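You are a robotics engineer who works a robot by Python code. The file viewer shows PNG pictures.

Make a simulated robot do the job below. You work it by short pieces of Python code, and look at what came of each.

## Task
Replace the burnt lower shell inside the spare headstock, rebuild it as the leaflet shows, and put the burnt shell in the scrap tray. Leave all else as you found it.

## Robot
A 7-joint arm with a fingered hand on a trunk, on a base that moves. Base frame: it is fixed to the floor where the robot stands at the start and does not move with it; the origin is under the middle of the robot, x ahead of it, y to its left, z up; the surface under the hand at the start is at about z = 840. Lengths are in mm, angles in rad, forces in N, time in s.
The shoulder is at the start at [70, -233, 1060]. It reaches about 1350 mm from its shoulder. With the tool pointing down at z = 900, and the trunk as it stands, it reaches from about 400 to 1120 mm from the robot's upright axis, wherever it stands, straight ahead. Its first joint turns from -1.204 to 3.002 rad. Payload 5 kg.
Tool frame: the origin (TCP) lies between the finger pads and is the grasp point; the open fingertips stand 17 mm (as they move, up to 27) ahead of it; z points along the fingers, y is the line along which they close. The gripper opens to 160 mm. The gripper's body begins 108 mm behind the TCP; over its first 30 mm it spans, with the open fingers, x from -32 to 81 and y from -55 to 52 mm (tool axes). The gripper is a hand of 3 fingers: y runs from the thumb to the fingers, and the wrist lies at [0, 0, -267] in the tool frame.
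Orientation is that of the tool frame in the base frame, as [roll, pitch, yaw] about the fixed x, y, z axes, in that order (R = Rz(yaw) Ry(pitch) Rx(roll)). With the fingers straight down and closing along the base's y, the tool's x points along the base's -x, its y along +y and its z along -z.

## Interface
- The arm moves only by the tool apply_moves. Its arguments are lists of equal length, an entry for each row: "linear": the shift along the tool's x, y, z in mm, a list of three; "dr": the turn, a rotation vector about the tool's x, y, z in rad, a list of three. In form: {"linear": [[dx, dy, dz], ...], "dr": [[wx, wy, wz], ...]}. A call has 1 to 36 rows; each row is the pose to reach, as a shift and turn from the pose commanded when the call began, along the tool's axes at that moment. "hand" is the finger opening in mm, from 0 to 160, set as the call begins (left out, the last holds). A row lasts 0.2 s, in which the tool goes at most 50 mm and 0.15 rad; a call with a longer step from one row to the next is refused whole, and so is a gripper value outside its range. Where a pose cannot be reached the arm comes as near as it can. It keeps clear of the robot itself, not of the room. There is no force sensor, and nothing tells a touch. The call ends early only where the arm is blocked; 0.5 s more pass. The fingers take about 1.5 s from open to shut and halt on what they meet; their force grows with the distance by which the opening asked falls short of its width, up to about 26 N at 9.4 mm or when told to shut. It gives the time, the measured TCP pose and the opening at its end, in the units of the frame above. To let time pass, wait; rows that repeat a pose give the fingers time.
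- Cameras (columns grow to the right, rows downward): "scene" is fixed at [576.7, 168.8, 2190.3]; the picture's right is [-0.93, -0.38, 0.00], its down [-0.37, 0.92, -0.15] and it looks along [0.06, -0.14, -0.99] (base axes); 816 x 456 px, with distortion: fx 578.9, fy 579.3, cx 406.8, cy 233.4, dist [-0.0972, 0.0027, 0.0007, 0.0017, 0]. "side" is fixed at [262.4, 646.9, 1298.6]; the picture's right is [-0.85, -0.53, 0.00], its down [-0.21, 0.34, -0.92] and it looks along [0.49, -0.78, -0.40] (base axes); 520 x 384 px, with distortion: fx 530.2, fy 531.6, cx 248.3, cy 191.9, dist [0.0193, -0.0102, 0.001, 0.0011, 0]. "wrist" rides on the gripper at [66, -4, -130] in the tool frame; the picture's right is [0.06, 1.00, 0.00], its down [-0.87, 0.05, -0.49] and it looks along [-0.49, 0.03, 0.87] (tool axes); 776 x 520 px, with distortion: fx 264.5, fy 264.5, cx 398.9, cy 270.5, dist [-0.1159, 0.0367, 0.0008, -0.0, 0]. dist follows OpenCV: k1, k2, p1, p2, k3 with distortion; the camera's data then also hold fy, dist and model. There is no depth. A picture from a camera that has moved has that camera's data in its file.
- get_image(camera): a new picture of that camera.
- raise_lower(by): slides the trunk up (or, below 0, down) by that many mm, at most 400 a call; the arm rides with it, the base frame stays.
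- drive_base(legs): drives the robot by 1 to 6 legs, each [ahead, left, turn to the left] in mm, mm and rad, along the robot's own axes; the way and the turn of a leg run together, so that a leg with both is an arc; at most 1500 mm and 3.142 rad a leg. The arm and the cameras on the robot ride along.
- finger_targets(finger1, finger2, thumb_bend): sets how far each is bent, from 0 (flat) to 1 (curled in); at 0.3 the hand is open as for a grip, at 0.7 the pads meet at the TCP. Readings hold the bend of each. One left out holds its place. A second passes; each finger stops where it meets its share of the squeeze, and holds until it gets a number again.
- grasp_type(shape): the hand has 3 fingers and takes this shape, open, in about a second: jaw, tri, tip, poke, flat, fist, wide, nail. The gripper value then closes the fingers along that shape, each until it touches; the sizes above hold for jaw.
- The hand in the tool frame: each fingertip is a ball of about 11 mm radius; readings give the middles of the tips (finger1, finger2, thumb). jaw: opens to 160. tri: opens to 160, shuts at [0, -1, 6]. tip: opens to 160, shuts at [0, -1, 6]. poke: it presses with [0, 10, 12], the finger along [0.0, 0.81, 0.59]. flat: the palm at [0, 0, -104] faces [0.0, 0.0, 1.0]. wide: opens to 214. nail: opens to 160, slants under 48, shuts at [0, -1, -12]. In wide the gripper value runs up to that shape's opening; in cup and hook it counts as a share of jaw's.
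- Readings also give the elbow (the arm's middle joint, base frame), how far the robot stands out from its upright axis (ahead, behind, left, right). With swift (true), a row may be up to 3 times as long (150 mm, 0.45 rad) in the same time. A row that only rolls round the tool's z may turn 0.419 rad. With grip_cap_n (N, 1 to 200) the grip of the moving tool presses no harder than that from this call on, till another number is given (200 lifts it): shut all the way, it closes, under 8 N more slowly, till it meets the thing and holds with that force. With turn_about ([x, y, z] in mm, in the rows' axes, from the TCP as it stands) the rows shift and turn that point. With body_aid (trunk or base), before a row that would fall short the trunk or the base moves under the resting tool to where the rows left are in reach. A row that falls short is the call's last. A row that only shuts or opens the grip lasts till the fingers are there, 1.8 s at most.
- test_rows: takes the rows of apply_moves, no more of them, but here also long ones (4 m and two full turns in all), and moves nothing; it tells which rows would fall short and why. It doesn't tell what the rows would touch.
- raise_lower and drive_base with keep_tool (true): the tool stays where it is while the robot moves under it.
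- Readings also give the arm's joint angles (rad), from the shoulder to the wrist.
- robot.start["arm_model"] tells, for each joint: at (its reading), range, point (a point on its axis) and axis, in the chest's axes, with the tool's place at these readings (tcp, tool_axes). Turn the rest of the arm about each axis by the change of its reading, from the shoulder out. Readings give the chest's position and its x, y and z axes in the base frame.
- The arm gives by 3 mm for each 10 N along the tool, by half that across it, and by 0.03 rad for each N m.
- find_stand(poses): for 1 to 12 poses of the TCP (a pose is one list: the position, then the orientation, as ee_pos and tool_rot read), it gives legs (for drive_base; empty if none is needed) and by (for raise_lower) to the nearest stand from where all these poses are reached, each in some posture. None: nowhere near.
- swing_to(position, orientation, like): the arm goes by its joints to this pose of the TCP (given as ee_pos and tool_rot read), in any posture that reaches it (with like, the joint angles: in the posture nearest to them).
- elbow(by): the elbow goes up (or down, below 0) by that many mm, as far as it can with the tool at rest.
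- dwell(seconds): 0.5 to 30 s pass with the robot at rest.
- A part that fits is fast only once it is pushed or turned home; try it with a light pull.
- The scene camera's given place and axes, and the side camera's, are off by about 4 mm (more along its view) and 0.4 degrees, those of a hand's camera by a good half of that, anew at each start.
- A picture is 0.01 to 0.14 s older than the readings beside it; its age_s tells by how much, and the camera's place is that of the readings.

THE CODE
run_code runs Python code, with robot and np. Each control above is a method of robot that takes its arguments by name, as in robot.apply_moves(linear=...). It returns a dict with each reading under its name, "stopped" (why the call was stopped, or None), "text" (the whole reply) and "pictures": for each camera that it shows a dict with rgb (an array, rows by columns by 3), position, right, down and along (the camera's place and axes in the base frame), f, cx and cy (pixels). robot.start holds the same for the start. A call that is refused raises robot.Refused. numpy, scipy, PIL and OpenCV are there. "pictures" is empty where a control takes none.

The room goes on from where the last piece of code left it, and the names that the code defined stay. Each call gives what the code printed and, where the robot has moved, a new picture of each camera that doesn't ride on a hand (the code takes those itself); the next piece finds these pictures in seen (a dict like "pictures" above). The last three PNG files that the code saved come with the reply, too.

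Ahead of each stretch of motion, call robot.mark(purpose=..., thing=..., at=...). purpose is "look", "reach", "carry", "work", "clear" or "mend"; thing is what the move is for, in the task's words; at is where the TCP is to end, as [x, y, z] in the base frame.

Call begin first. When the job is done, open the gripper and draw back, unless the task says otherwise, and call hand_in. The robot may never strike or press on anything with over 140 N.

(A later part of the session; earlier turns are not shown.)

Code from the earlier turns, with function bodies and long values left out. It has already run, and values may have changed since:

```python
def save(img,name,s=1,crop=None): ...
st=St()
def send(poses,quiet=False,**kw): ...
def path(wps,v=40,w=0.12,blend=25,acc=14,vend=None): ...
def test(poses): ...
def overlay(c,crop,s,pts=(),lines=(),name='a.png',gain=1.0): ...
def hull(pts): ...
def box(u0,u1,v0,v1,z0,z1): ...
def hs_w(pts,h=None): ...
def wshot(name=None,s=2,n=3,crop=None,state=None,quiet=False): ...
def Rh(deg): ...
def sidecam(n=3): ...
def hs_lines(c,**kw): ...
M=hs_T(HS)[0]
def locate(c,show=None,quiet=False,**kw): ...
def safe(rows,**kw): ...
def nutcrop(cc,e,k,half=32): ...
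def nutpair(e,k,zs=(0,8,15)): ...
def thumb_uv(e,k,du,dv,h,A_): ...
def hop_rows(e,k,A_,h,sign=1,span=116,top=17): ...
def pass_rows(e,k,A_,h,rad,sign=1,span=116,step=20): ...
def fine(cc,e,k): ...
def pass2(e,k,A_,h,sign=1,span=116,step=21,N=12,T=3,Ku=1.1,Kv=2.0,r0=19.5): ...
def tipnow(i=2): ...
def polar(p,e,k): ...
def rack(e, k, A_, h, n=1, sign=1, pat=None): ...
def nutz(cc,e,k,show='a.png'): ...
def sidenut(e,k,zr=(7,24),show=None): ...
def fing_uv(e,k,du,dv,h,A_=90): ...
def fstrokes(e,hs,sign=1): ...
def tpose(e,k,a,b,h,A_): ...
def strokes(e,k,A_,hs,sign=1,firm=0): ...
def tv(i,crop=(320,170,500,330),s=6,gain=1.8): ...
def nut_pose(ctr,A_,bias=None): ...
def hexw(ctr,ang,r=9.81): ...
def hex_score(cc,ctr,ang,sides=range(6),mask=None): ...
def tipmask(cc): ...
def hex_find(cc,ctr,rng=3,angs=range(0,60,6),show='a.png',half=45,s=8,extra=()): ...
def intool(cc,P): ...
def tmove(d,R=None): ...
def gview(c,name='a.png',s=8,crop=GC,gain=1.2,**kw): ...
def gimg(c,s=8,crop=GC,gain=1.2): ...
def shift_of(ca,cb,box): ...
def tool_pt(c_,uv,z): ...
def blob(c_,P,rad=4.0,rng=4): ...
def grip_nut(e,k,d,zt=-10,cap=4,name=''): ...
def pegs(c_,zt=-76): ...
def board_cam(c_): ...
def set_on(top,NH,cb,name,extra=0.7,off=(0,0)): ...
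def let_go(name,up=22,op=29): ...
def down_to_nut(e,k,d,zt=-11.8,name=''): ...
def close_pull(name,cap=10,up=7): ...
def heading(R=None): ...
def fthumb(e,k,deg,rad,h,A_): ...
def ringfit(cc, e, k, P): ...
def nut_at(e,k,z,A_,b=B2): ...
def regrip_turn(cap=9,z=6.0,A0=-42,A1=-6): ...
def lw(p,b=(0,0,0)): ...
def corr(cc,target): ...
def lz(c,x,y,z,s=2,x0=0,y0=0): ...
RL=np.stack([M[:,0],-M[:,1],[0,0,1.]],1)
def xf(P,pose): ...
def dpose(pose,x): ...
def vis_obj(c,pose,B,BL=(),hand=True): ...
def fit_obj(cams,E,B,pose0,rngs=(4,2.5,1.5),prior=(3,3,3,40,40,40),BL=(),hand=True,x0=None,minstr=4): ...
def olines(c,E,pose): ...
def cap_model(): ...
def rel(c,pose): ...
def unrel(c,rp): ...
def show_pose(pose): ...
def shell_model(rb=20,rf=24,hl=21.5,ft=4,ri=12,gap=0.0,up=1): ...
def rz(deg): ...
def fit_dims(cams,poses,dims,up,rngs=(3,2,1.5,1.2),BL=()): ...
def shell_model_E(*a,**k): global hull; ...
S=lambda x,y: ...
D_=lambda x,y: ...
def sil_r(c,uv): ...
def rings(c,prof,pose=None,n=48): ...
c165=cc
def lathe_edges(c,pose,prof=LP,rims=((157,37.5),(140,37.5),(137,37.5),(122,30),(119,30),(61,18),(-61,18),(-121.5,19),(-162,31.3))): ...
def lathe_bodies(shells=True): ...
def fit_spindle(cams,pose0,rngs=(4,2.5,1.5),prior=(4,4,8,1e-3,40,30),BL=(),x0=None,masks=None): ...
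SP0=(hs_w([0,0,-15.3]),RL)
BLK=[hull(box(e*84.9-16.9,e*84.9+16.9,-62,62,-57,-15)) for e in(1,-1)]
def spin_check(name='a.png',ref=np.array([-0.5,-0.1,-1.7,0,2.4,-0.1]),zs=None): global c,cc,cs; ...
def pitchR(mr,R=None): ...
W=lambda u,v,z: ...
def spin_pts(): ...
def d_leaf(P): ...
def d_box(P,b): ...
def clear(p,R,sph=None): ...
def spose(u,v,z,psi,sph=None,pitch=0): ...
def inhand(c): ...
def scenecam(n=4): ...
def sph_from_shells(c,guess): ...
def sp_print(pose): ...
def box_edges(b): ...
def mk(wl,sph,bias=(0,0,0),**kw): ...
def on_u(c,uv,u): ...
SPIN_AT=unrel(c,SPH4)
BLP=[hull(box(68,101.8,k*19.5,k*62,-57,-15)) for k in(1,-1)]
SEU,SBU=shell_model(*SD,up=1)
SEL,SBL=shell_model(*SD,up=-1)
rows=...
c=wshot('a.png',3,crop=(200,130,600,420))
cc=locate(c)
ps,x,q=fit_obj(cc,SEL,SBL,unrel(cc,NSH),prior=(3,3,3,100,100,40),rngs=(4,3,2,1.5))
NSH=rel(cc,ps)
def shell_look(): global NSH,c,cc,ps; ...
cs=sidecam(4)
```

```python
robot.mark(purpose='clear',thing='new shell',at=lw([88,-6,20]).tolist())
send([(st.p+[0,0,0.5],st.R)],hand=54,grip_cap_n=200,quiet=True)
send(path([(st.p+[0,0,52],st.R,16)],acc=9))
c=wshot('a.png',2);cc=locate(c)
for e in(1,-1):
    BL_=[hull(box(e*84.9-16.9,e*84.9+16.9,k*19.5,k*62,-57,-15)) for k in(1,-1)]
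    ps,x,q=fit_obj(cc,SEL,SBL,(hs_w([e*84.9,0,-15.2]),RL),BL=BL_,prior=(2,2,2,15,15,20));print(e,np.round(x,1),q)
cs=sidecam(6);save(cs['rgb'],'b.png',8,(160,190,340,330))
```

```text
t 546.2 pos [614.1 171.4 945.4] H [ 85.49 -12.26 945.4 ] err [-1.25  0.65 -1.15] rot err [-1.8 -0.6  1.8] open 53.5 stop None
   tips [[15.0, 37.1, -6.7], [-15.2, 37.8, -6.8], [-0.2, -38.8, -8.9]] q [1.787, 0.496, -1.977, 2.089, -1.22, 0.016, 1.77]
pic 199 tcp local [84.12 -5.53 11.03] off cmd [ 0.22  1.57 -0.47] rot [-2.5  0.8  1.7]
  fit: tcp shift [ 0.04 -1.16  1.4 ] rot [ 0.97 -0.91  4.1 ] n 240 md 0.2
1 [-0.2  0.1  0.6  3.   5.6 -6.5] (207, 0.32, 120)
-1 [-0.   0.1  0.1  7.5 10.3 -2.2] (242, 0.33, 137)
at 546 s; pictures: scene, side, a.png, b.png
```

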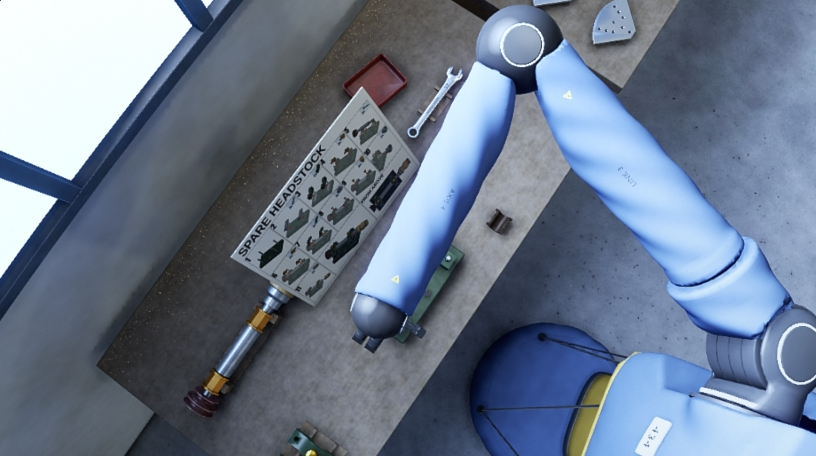

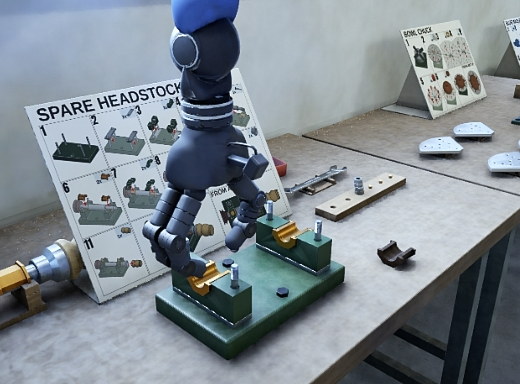

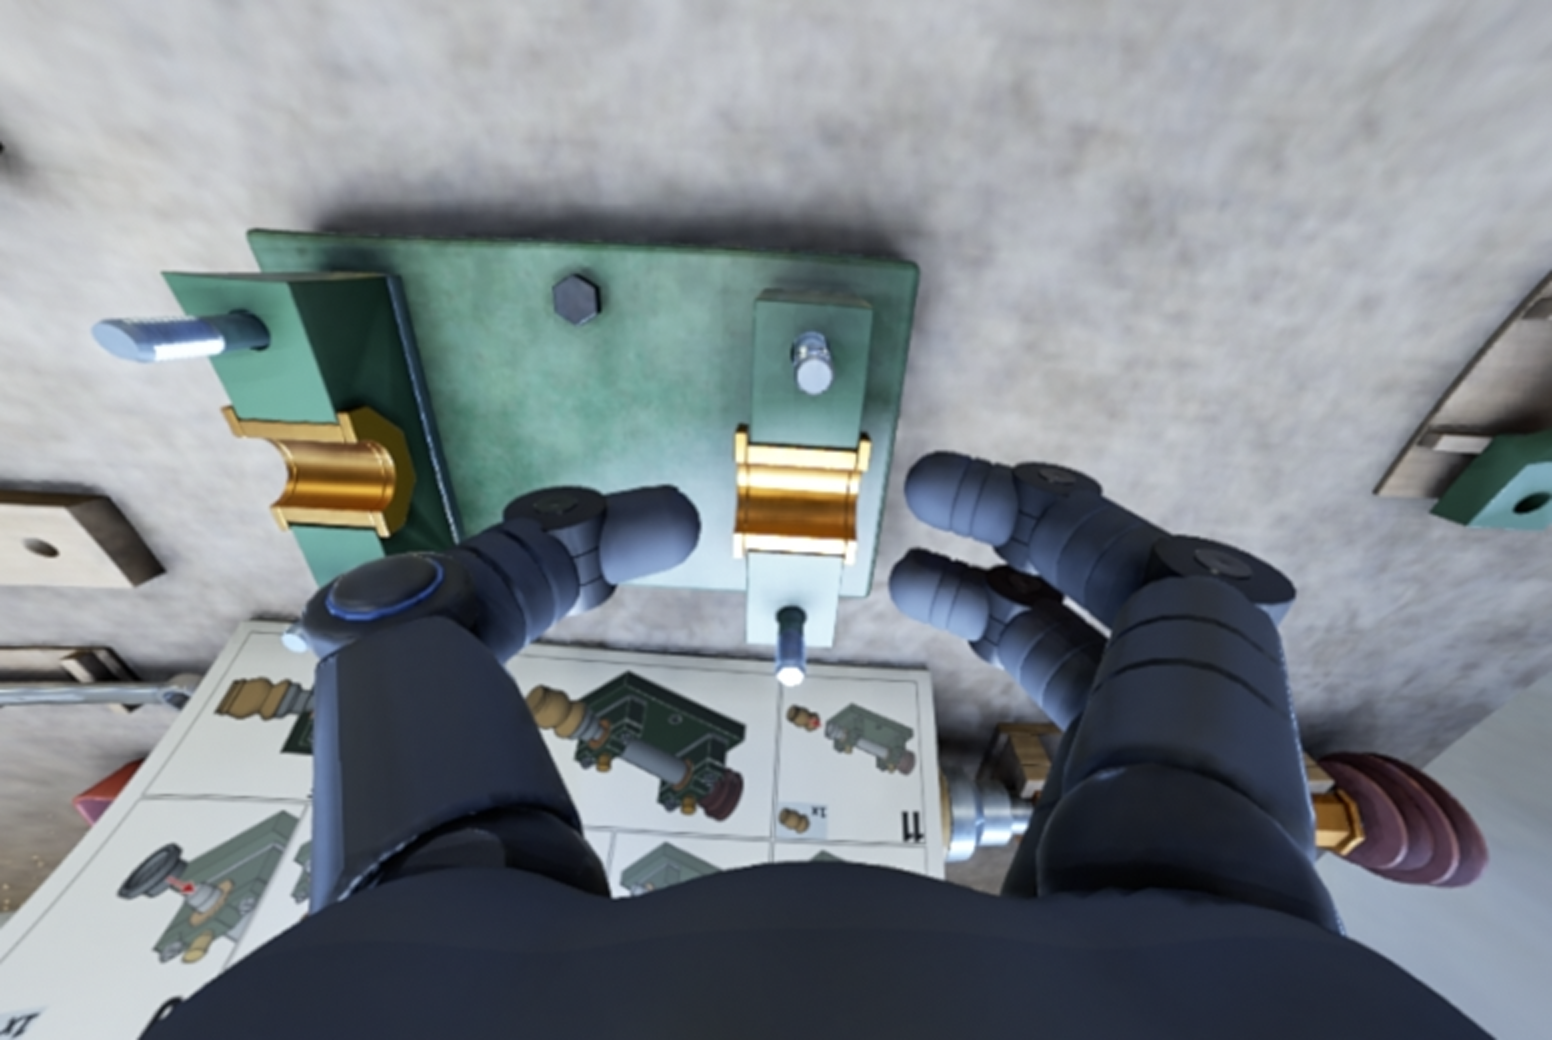

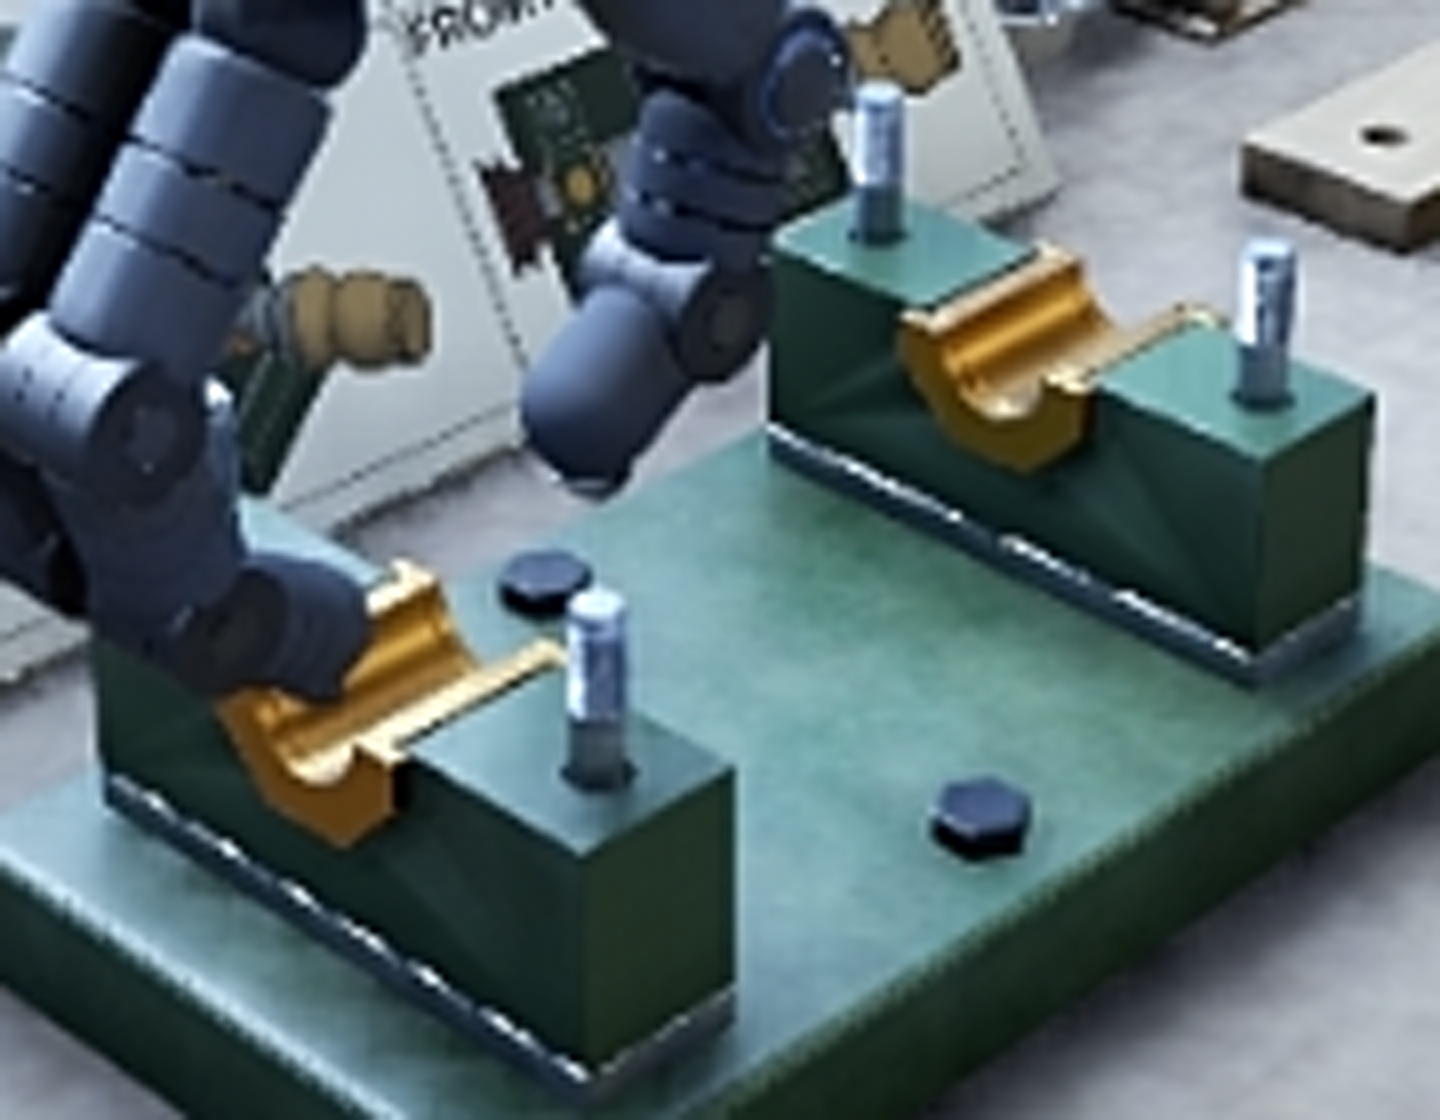

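```python
robot.mark(purpose='reach',thing='spindle',at=lw([348.5,220.3,-57]).tolist())
rows=path([(lw([105,0,55]),Rh(5),25),(lw([290,100,45]),Rh(62),42),(lw([347,215,5]),Rh(90),36),(lw([347.5,219.5,-35]),Rh(90),16)],w=0.14)
print(test(rows+[(lw([347.5,219.5,-57]),Rh(90))]))
r=robot.grasp_type(shape='jaw');st.last=r
safe(rows,hand=62,grip_cap_n=200)
c=wshot('a.png',2)
def shells_at(c,pose,x0=(0,0)):
    out=[]
    for e,du in zip((-1,1),x0):
        best=None
        for dz in(0,-2,2):
            r_=fit_obj(c,SEU,SBU,(pose[0]+pose[1]@np.array([e*84.9+du,0,0]),pose[1]),rngs=(5,3,2,1.5),prior=(3,3,3,100,8,10),x0=[0,0,dz,0,0,0])
            if best is None or r_[2][2]>best[2][2]: best=r_
        print('  shell',e,np.round(best[1],1),best[2],show_pose(best[0]));out.append(best[0])
    return out
sh=shells_at(c,SPIN_AT,(2,2))
print('at the start:');sh0=shells_at(c165,SP0)
```

```text
every row is in reach
fingertips at the last pose, as now bent (base frame): [[854.0, 373.0, 883.0], [860.0, 402.0, 883.0], [931.0, 372.0, 886.0]]
t 551.1 pos [892.6 382.7 898.6] H [352.5  213.37 898.6 ] err [-0.67  3.16 -1.45] rot err [1.1 0.4 0.2] open 62.7 stop None
   tips [[15.1, 40.4, 6.2], [-14.4, 40.6, 5.9], [0.3, -42.9, 5.1]] q [1.751, -0.08, -2.227, 1.114, -1.023, 0.44, -0.098]
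pic 200 tcp local [349.04 218.96 -35.1 ] off cmd [ 1.54 -0.54 -0.1 ] rot [ 0.4 -2.2 -0.4]
  shell -1 [ 1.5  0.5  1.2 -6.1  6.7 -2.6] (520, 0.19, 366) (array([263.19, 219.97, -49.33]), array([-0.18,  0.2 , -0.03]))
  shell 1 [-1.2  0.4  0.9 -2.6 -4.   0.1] (247, 0.26, 154) (array([430.33, 219.74, -49.11]), array([ 0.02, -0.42,  0.13]))
at the start:
  shell -1 [-0.2 -0.6  1.4 -7.5 -2.1  0.5] (436, 0.32, 251) (array([-85.07,   0.64, -13.91]), array([-0.43, -0.12,  0.03]))
  shell 1 [  0.    0.4   0.5   1.2 -10.2  -4.8] (230, 0.26, 148) (array([ 84.93,  -0.38, -14.78]), array([ 0.07, -0.58, -0.28]))
at 551 s; pictures: scene, side, a.png
```

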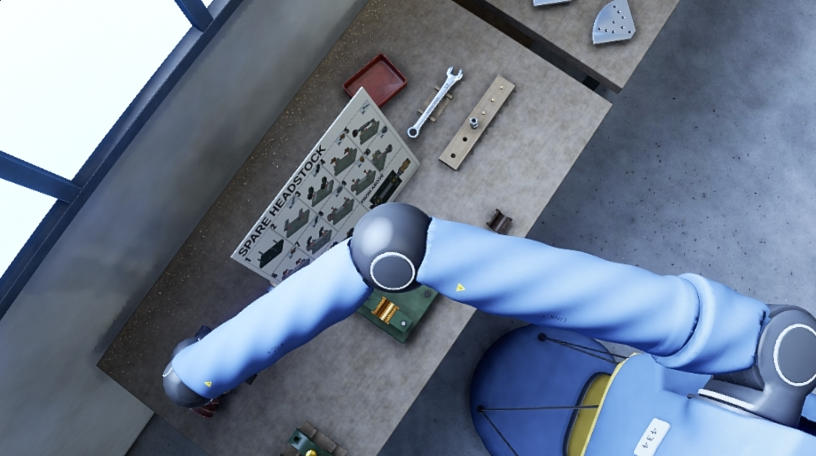

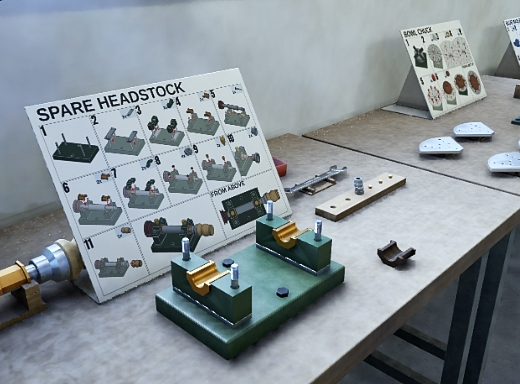

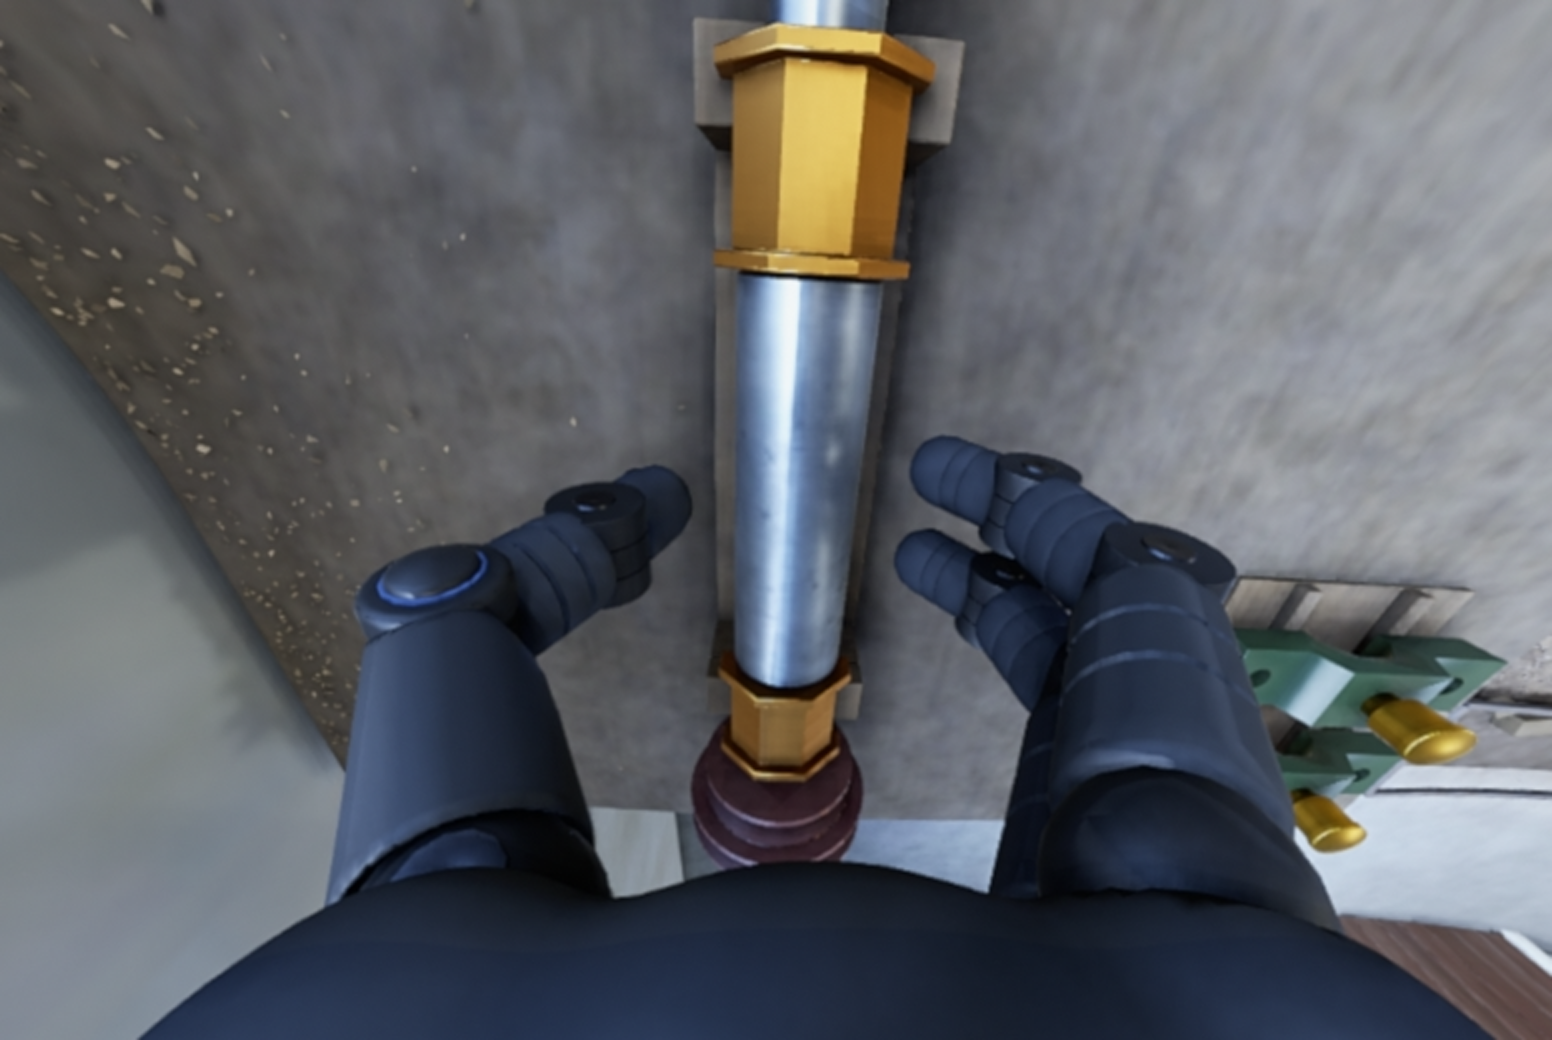

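```python
p=st.p+(hs_w([349.0,220.4,-54.8])-c['tcp'])
send(path([(p,st.R,9)],acc=7),hand=46)
c=wshot();sh=shells_at(c,SPIN_AT,(3.5,0.8))
mid=(sh[0][0]+sh[1][0])/2;print('tcp from shells mid',np.round(M.T@(c['tcp']-mid),2))
```

```text
t 552.1 pos [893.6 380.2 878.9] H [350.28 214.9  878.9 ] err [-1.06  1.01 -1.44] rot err [1.1 0.4 0.2] open 42.5 stop None
   tips [[15.6, 30.7, 6.8], [-14.9, 31.1, 5.8], [0.5, -30.5, 3.1]] q [1.726, -0.086, -2.234, 1.093, -1.012, 0.429, -0.105]
pic 201 tcp local [349.59 221.7  -55.04] off cmd [ 2.13  0.76 -0.34] rot [-0.1 -1.   0.5]
  shell -1 [ 0.7 -1.1  0.1 -5.1  7.4 -0. ] (501, 0.15, 378) (array([263.87, 221.64, -50.42]), array([-0.12,  0.23,  0.12]))
  shell 1 [ 0.4 -1.  -0.   1.7 -1.6 -0.6] (283, 0.33, 164) (array([430.75, 221.17, -50.02]), array([ 0.27, -0.28,  0.09]))
tcp from shells mid [ 2.28  0.29 -4.82]
at 552 s; pictures: scene, side
```

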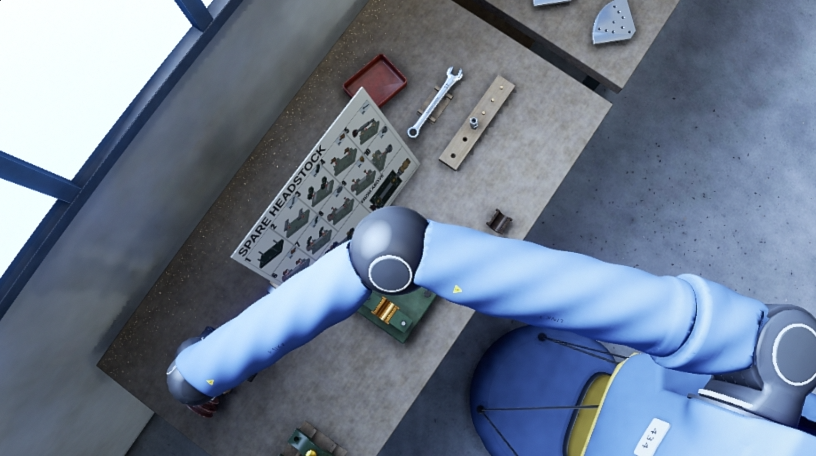

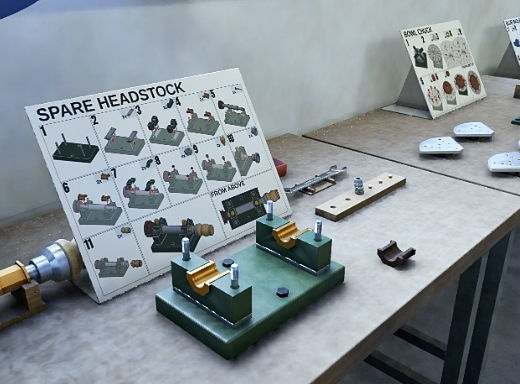

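```python
robot.mark(purpose='carry',thing='spindle',at=lw([2,0,-21]).tolist())
send([(st.p+[0,0,-0.8],st.R)]*4,hand=0,grip_cap_n=200)
c=wshot();sh=shells_at(c,SPIN_AT,(3.9,1.0))
def sph_of(c,sh,Rg):
    ax=sh[1][0]-sh[0][0];ax/=np.linalg.norm(ax);y=np.cross(Rg[:,2],ax);y/=np.linalg.norm(y)
    return ((sh[0][0]+sh[1][0])/2,np.stack([ax,y,np.cross(ax,y)],1))
pw=sph_of(c,sh,RL);sp_print(pw);SPB0=rel(c,pw);PW0=pw;print(SPB0[0])
send([(st.p+M@np.array([0.1*z,0.1*z,z]),st.R) for z in (1.5,4,7,10,12)])
c=wshot('a.png',2);sh=shells_at(c,unrel(c,SPB0),(1.4,-1.4));pw=sph_of(c,sh,RL);sp_print(pw);SPB1=rel(c,pw)
cs=sidecam(4);overlay(cs,(0,210,130,360),8,lines=olines(cs,lathe_edges(cs,pw),pw),name='b.png')
```

```text
t 554.3 pos [895.  380.4 876.9] H [350.78 216.22 876.9 ] err [ 0.34  1.21 -2.64] rot err [1.1 0.4 0.2] open 25.4 stop None
   tips [[14.9, 22.9, 6.6], [-15.2, 23.6, 5.3], [-0.2, -21.7, 4.1]] q [1.724, -0.086, -2.234, 1.093, -1.012, 0.428, -0.105]
pic 202 tcp local [348.49 221.39 -57.11] off cmd [ 1.03  0.45 -1.61] rot [2.1 0.9 0.4]
  shell -1 [-1.   0.3  0.4 -2.2  4.7  2. ] (493, 0.17, 367) (array([262.59, 220.15, -50.2 ]), array([0.04, 0.08, 0.24]))
  shell 1 [-0.9  0.4  0.3 -2.1 -3.1 -1.5] (268, 0.3, 155) (array([429.65, 219.74, -49.73]), array([ 0.05, -0.37,  0.04]))
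  spindle at [346.1 219.9 -50. ] yaw deg 0.14 pitch mrad -2.8
[ 2.35  1.45 -7.15]
t 555.8 pos [897.  380.6 891.1] H [351.41 218.13 891.1 ] err [ 0.91  0.49 -0.44] rot err [ 2.6 -2.2  0.2] open 23.9 stop None
   tips [[15.0, 23.0, 7.4], [-14.4, 23.5, 6.6], [-0.2, -21.7, 4.1]] q [1.744, -0.079, -2.222, 1.11, -1.023, 0.428, -0.099]
pic 203 tcp local [349.19 222.59 -42.62] off cmd [0.54 0.45 0.89] rot [ 1.6 -2.5  0.7]
  shell -1 [ -0.2   0.4  -2.  -33.3   2.5  -0.9] (507, 0.16, 368) (array([263.16, 220.93, -37.7 ]), array([-2.1 , -0.03,  0.1 ]))
  shell 1 [ -0.5   0.4  -0.7 -25.4  -7.7  -2. ] (275, 0.28, 161) (array([429.86, 220.53, -35.96]), array([-1.65, -0.61,  0.04]))
  spindle at [346.5 220.7 -36.8] yaw deg 0.14 pitch mrad -10.5
at 556 s; pictures: scene, side, a.png, b.png
```

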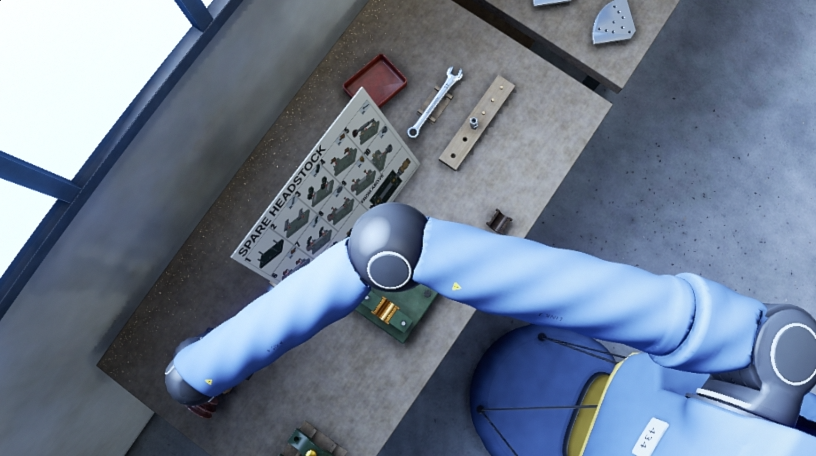

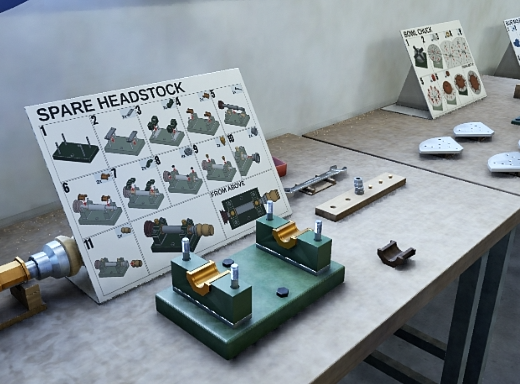

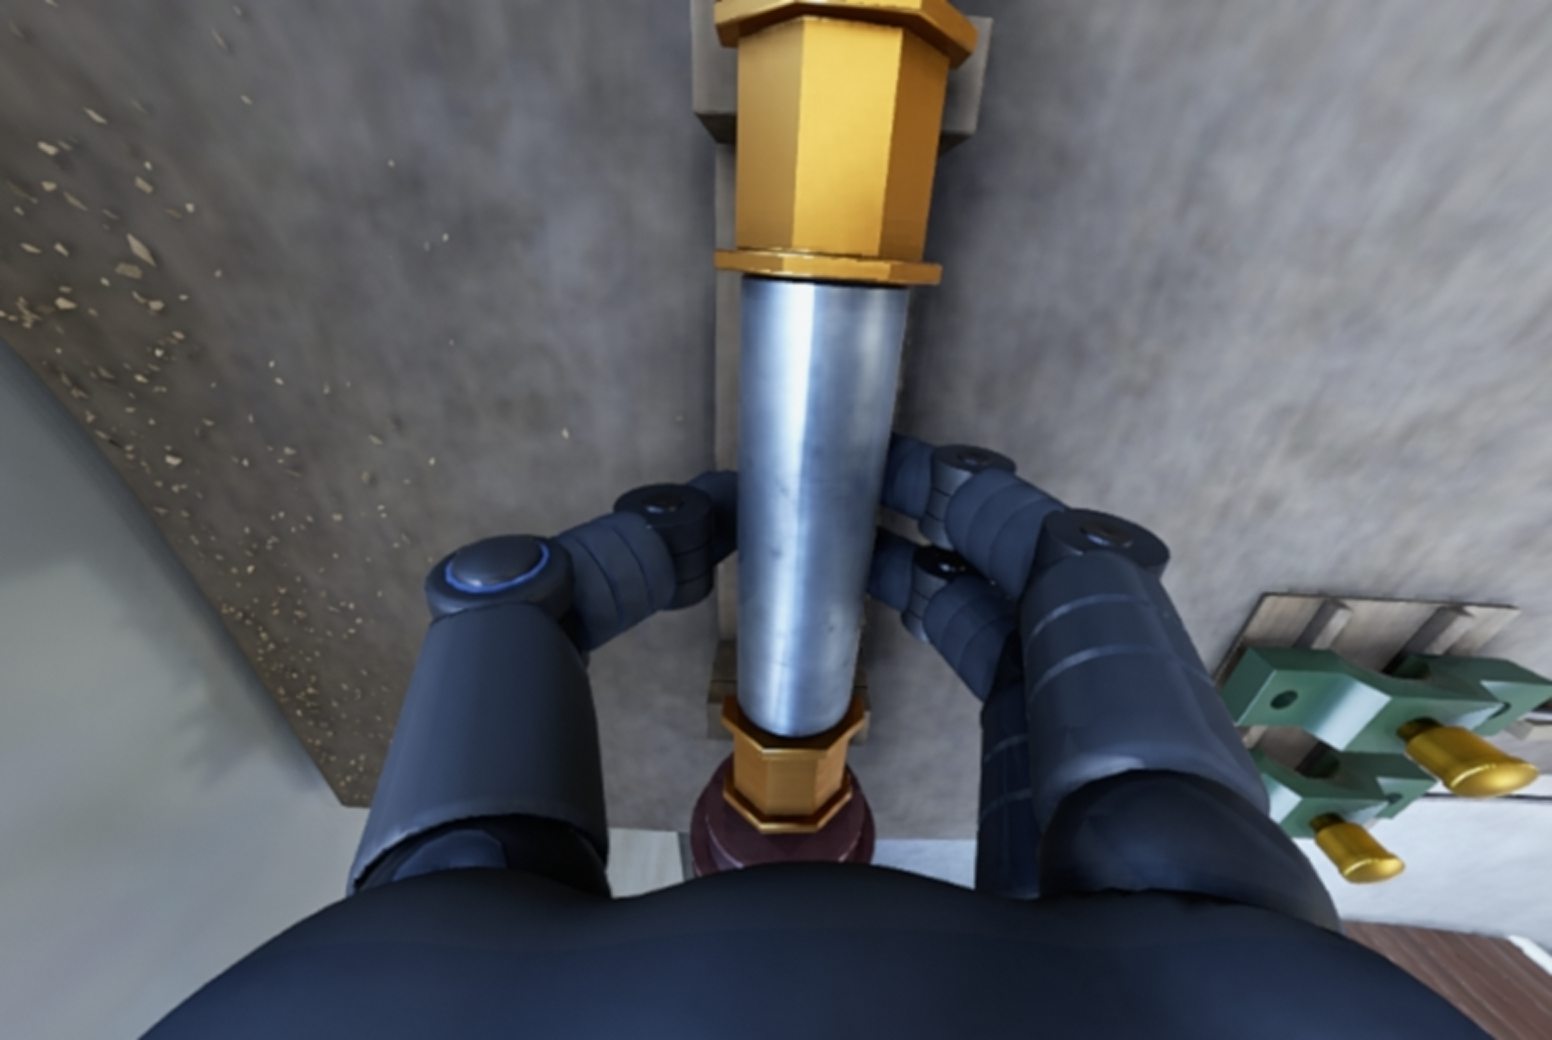

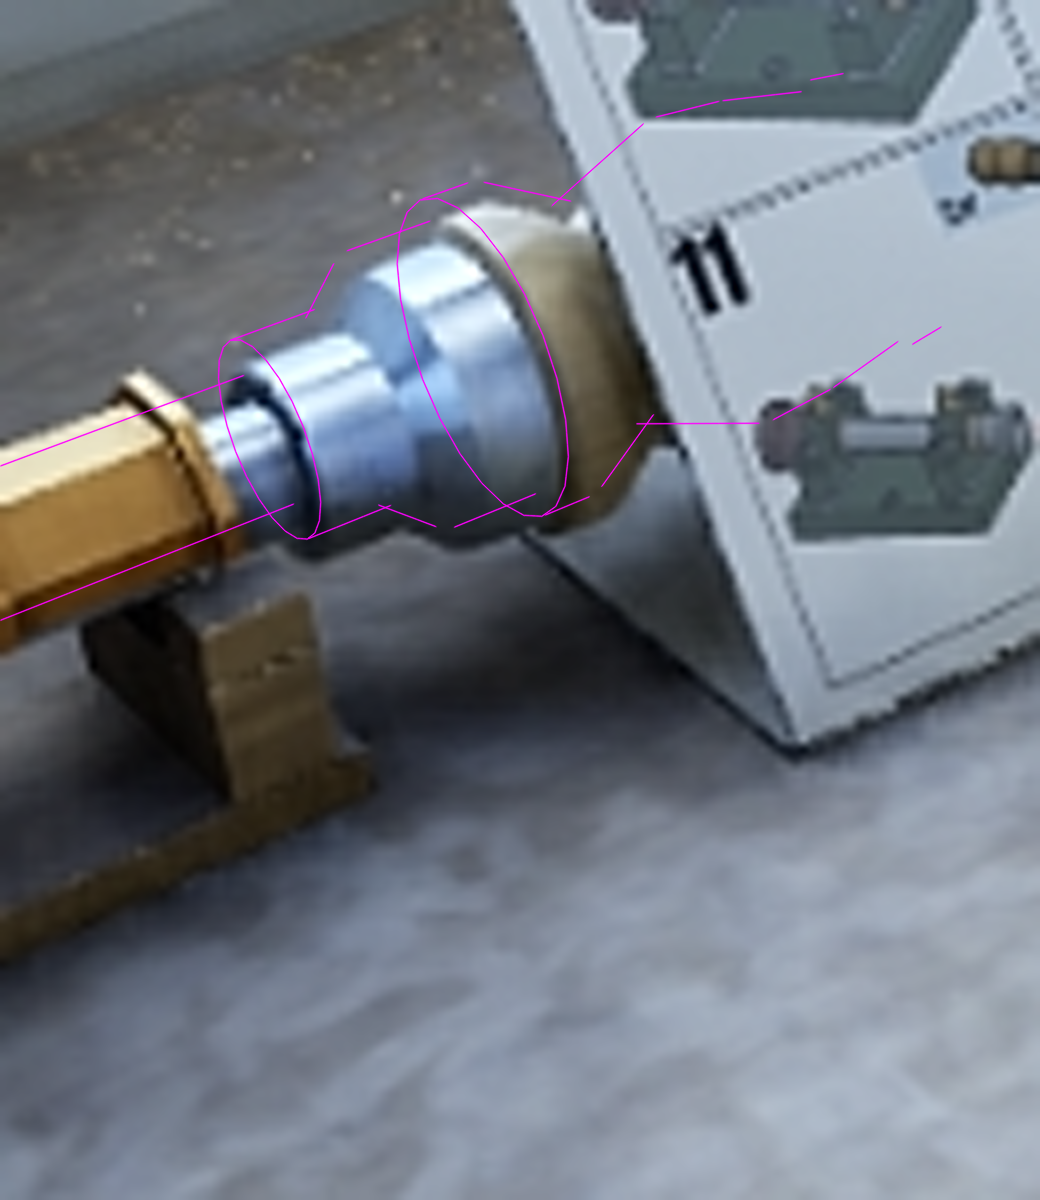

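```python
wl=[(349,230,-27,0,8,0),(358,254,-6,2,14,0),(405,215,8,18,24,0),(440,108,22,38,26,0),(425,30,42,39,22,0)]
rows=mk(wl,SPB1,bias=(1,0.5,0),blend=14,acc=4,w=0.055)
print(len(rows),[clear(*r_,sph=SPB1) for r_ in rows])
safe(rows)
c=wshot('a.png',2);sh=shells_at(c,unrel(c,SPB1),(1.4,-1.4));pw=sph_of(c,sh,RL);sp_print(pw);SPB2=rel(c,pw)
```

```text
24 [[7, 8, 132, 142], [9, 9, 137, 147], [11, 10, 144, 154], [16, 16, 155, 163], [22, 23, 167, 172], [26, 28, 174, 173], [27, 26, 179, 167], [29, 25, 186, 161], [31, 26, 193, 152], [35, 27, 200, 138], [40, 30, 207, 124], [40, 31, 208, 104], [40, 33, 207, 84], [39, 36, 207, 64], [42, 37, 208, 48], [46, 39, 210, 35], [53, 42, 212, 26], [54, 46, 208, 27], [49, 51, 193, 29], [48, 55, 181, 31], [51, 58, 171, 34], [53, 62, 164, 36], [56, 65, 160, 37], [56, 66, 158, 38]]
t 561.2 pos [725.  498.5 971.5] H [428.91  24.53 971.5 ] err [0.38 0.27 0.27] rot err [-6.3  4.4  3.2] open 23.8 stop None
   tips [[15.0, 23.0, 7.4], [-14.4, 23.5, 6.6], [-0.2, -21.7, 4.1]] q [1.854, -0.133, -2.037, 1.452, -1.112, 0.326, -0.443]
pic 204 tcp local [428.38  29.89  37.16] off cmd [1.17 0.59 0.98] rot [-5.8  2.7  3.5]
  shell -1 [  0.1   0.2  -0.6 -58.2   5.2   0.5] (511, 0.17, 363) (array([360.47,  82.65,  42.75]), array([-3.11, -0.54, 39.23]))
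  shell 1 [  1.7   0.3  -1.1 -49.3  -9.8  -3.1] (273, 0.3, 157) (array([491.05, -24.01,  41.6 ]), array([-2.32, -1.19, 39.02]))
  spindle at [425.8  29.3  42.2] yaw deg 39.24 pitch mrad 6.8
at 561 s; pictures: scene, side, a.png
```

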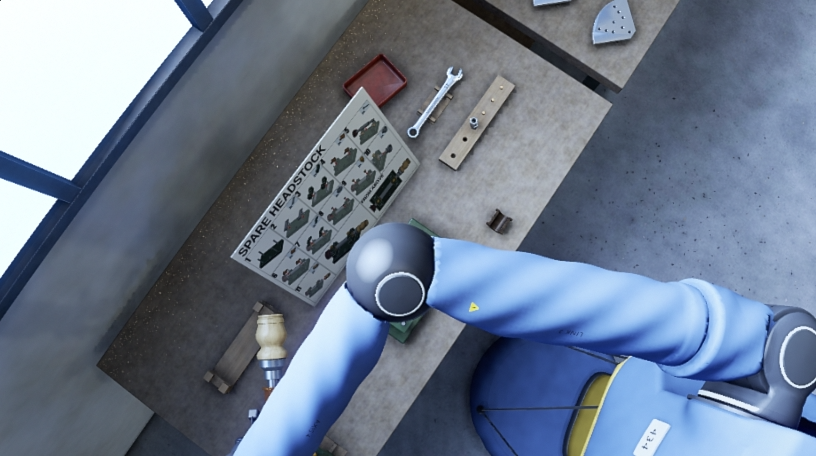

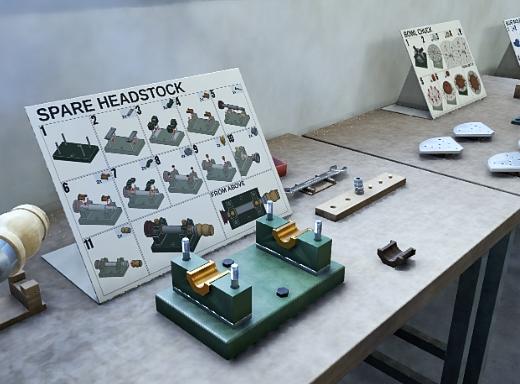

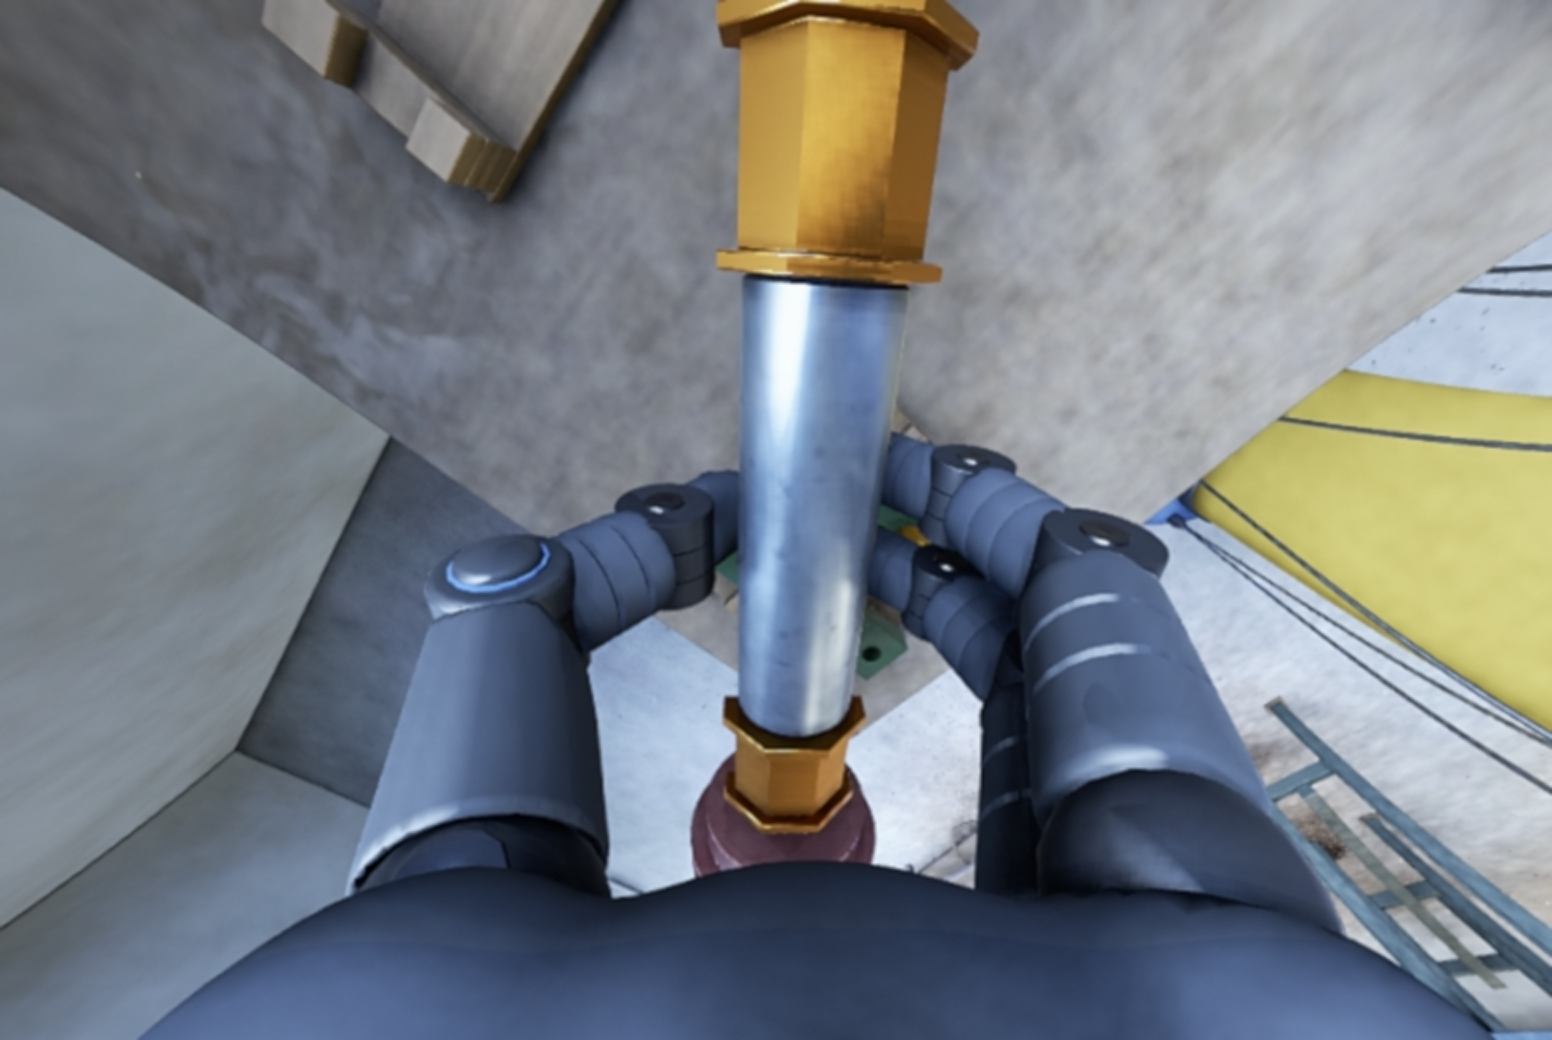

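```python
wl=[(385,10,55,30,26,0),(280,0,80,10,32,0),(25,0,78,0,34,0),(0,0,55,0,18,0),(0,0,12,0,14,0)]
rows=mk(wl,SPB2,bias=(0,1,0.5),blend=16,acc=5,w=0.06)
print(len(rows),np.min([clear(*r_,sph=SPB2) for r_ in rows[:-2]],0))
safe(rows)
STATE=dict(caps=(),nuts=())
c=wshot('a.png',2);cc=locate(c);sh=shells_at(cc,unrel(cc,SPB2),(1,-1));pw=sph_of(cc,sh,RL);sp_print(pw);SPB3=rel(cc,pw)
cs=sidecam(4)
ps,x,q=fit_spindle([cs],SP0,rngs=(6,4,2.5,1.5),BL=BLK,prior=(3,3,100,1e-3,200,8),x0=[0,0,24,0,0,0]);print(np.round(x-np.array([-0.5,-0.1,-1.7,0,2.4,-0.1]),1),q)
overlay(cs,(130,120,390,320),6,lines=olines(cs,lathe_edges(cs,ps),ps),name='b.png')
```

```text
26 [49 67 17 37]
t 567.6 pos [606.   88.5 940.5] H [  2.82  -2.07 940.5 ] err [ 0.29 -0.2  -1.04] rot err [1.  6.6 5.5] open 23.7 stop None
   tips [[15.0, 23.0, 7.4], [-14.4, 23.5, 6.6], [-0.2, -21.7, 4.1]] q [1.866, 0.613, -2.112, 2.147, -1.143, 0.012, 0.11]
pic 205 tcp local [2.69 1.44 5.68] off cmd [ 0.99  0.34 -0.81] rot [-1.   6.4  4.6]
  fit: tcp shift [0.24 1.2  2.05] rot [ 0.53 -0.15  1.16] n 202 md 0.21
  shell -1 [ -0.5  -0.1  -0.3 -63.9  -0.9   1.3] (521, 0.19, 365) (array([-83.13,   1.19,  12.55]), array([-3.32,  0.04,  0.4 ]))
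  shell 1 [  0.4  -0.    0.2 -60.4 -13.4  -4.4] (276, 0.31, 159) (array([85.52,  0.14, 12.79]), array([-3.12, -0.68,  0.08]))
  spindle at [ 1.2  0.7 12.7] yaw deg 0.36 pitch mrad -1.4
[-1.3 -2.  27.3  0.  -4.7  1.7] (249, 0.24)
at 568 s; pictures: scene, side, a.png, b.png
```

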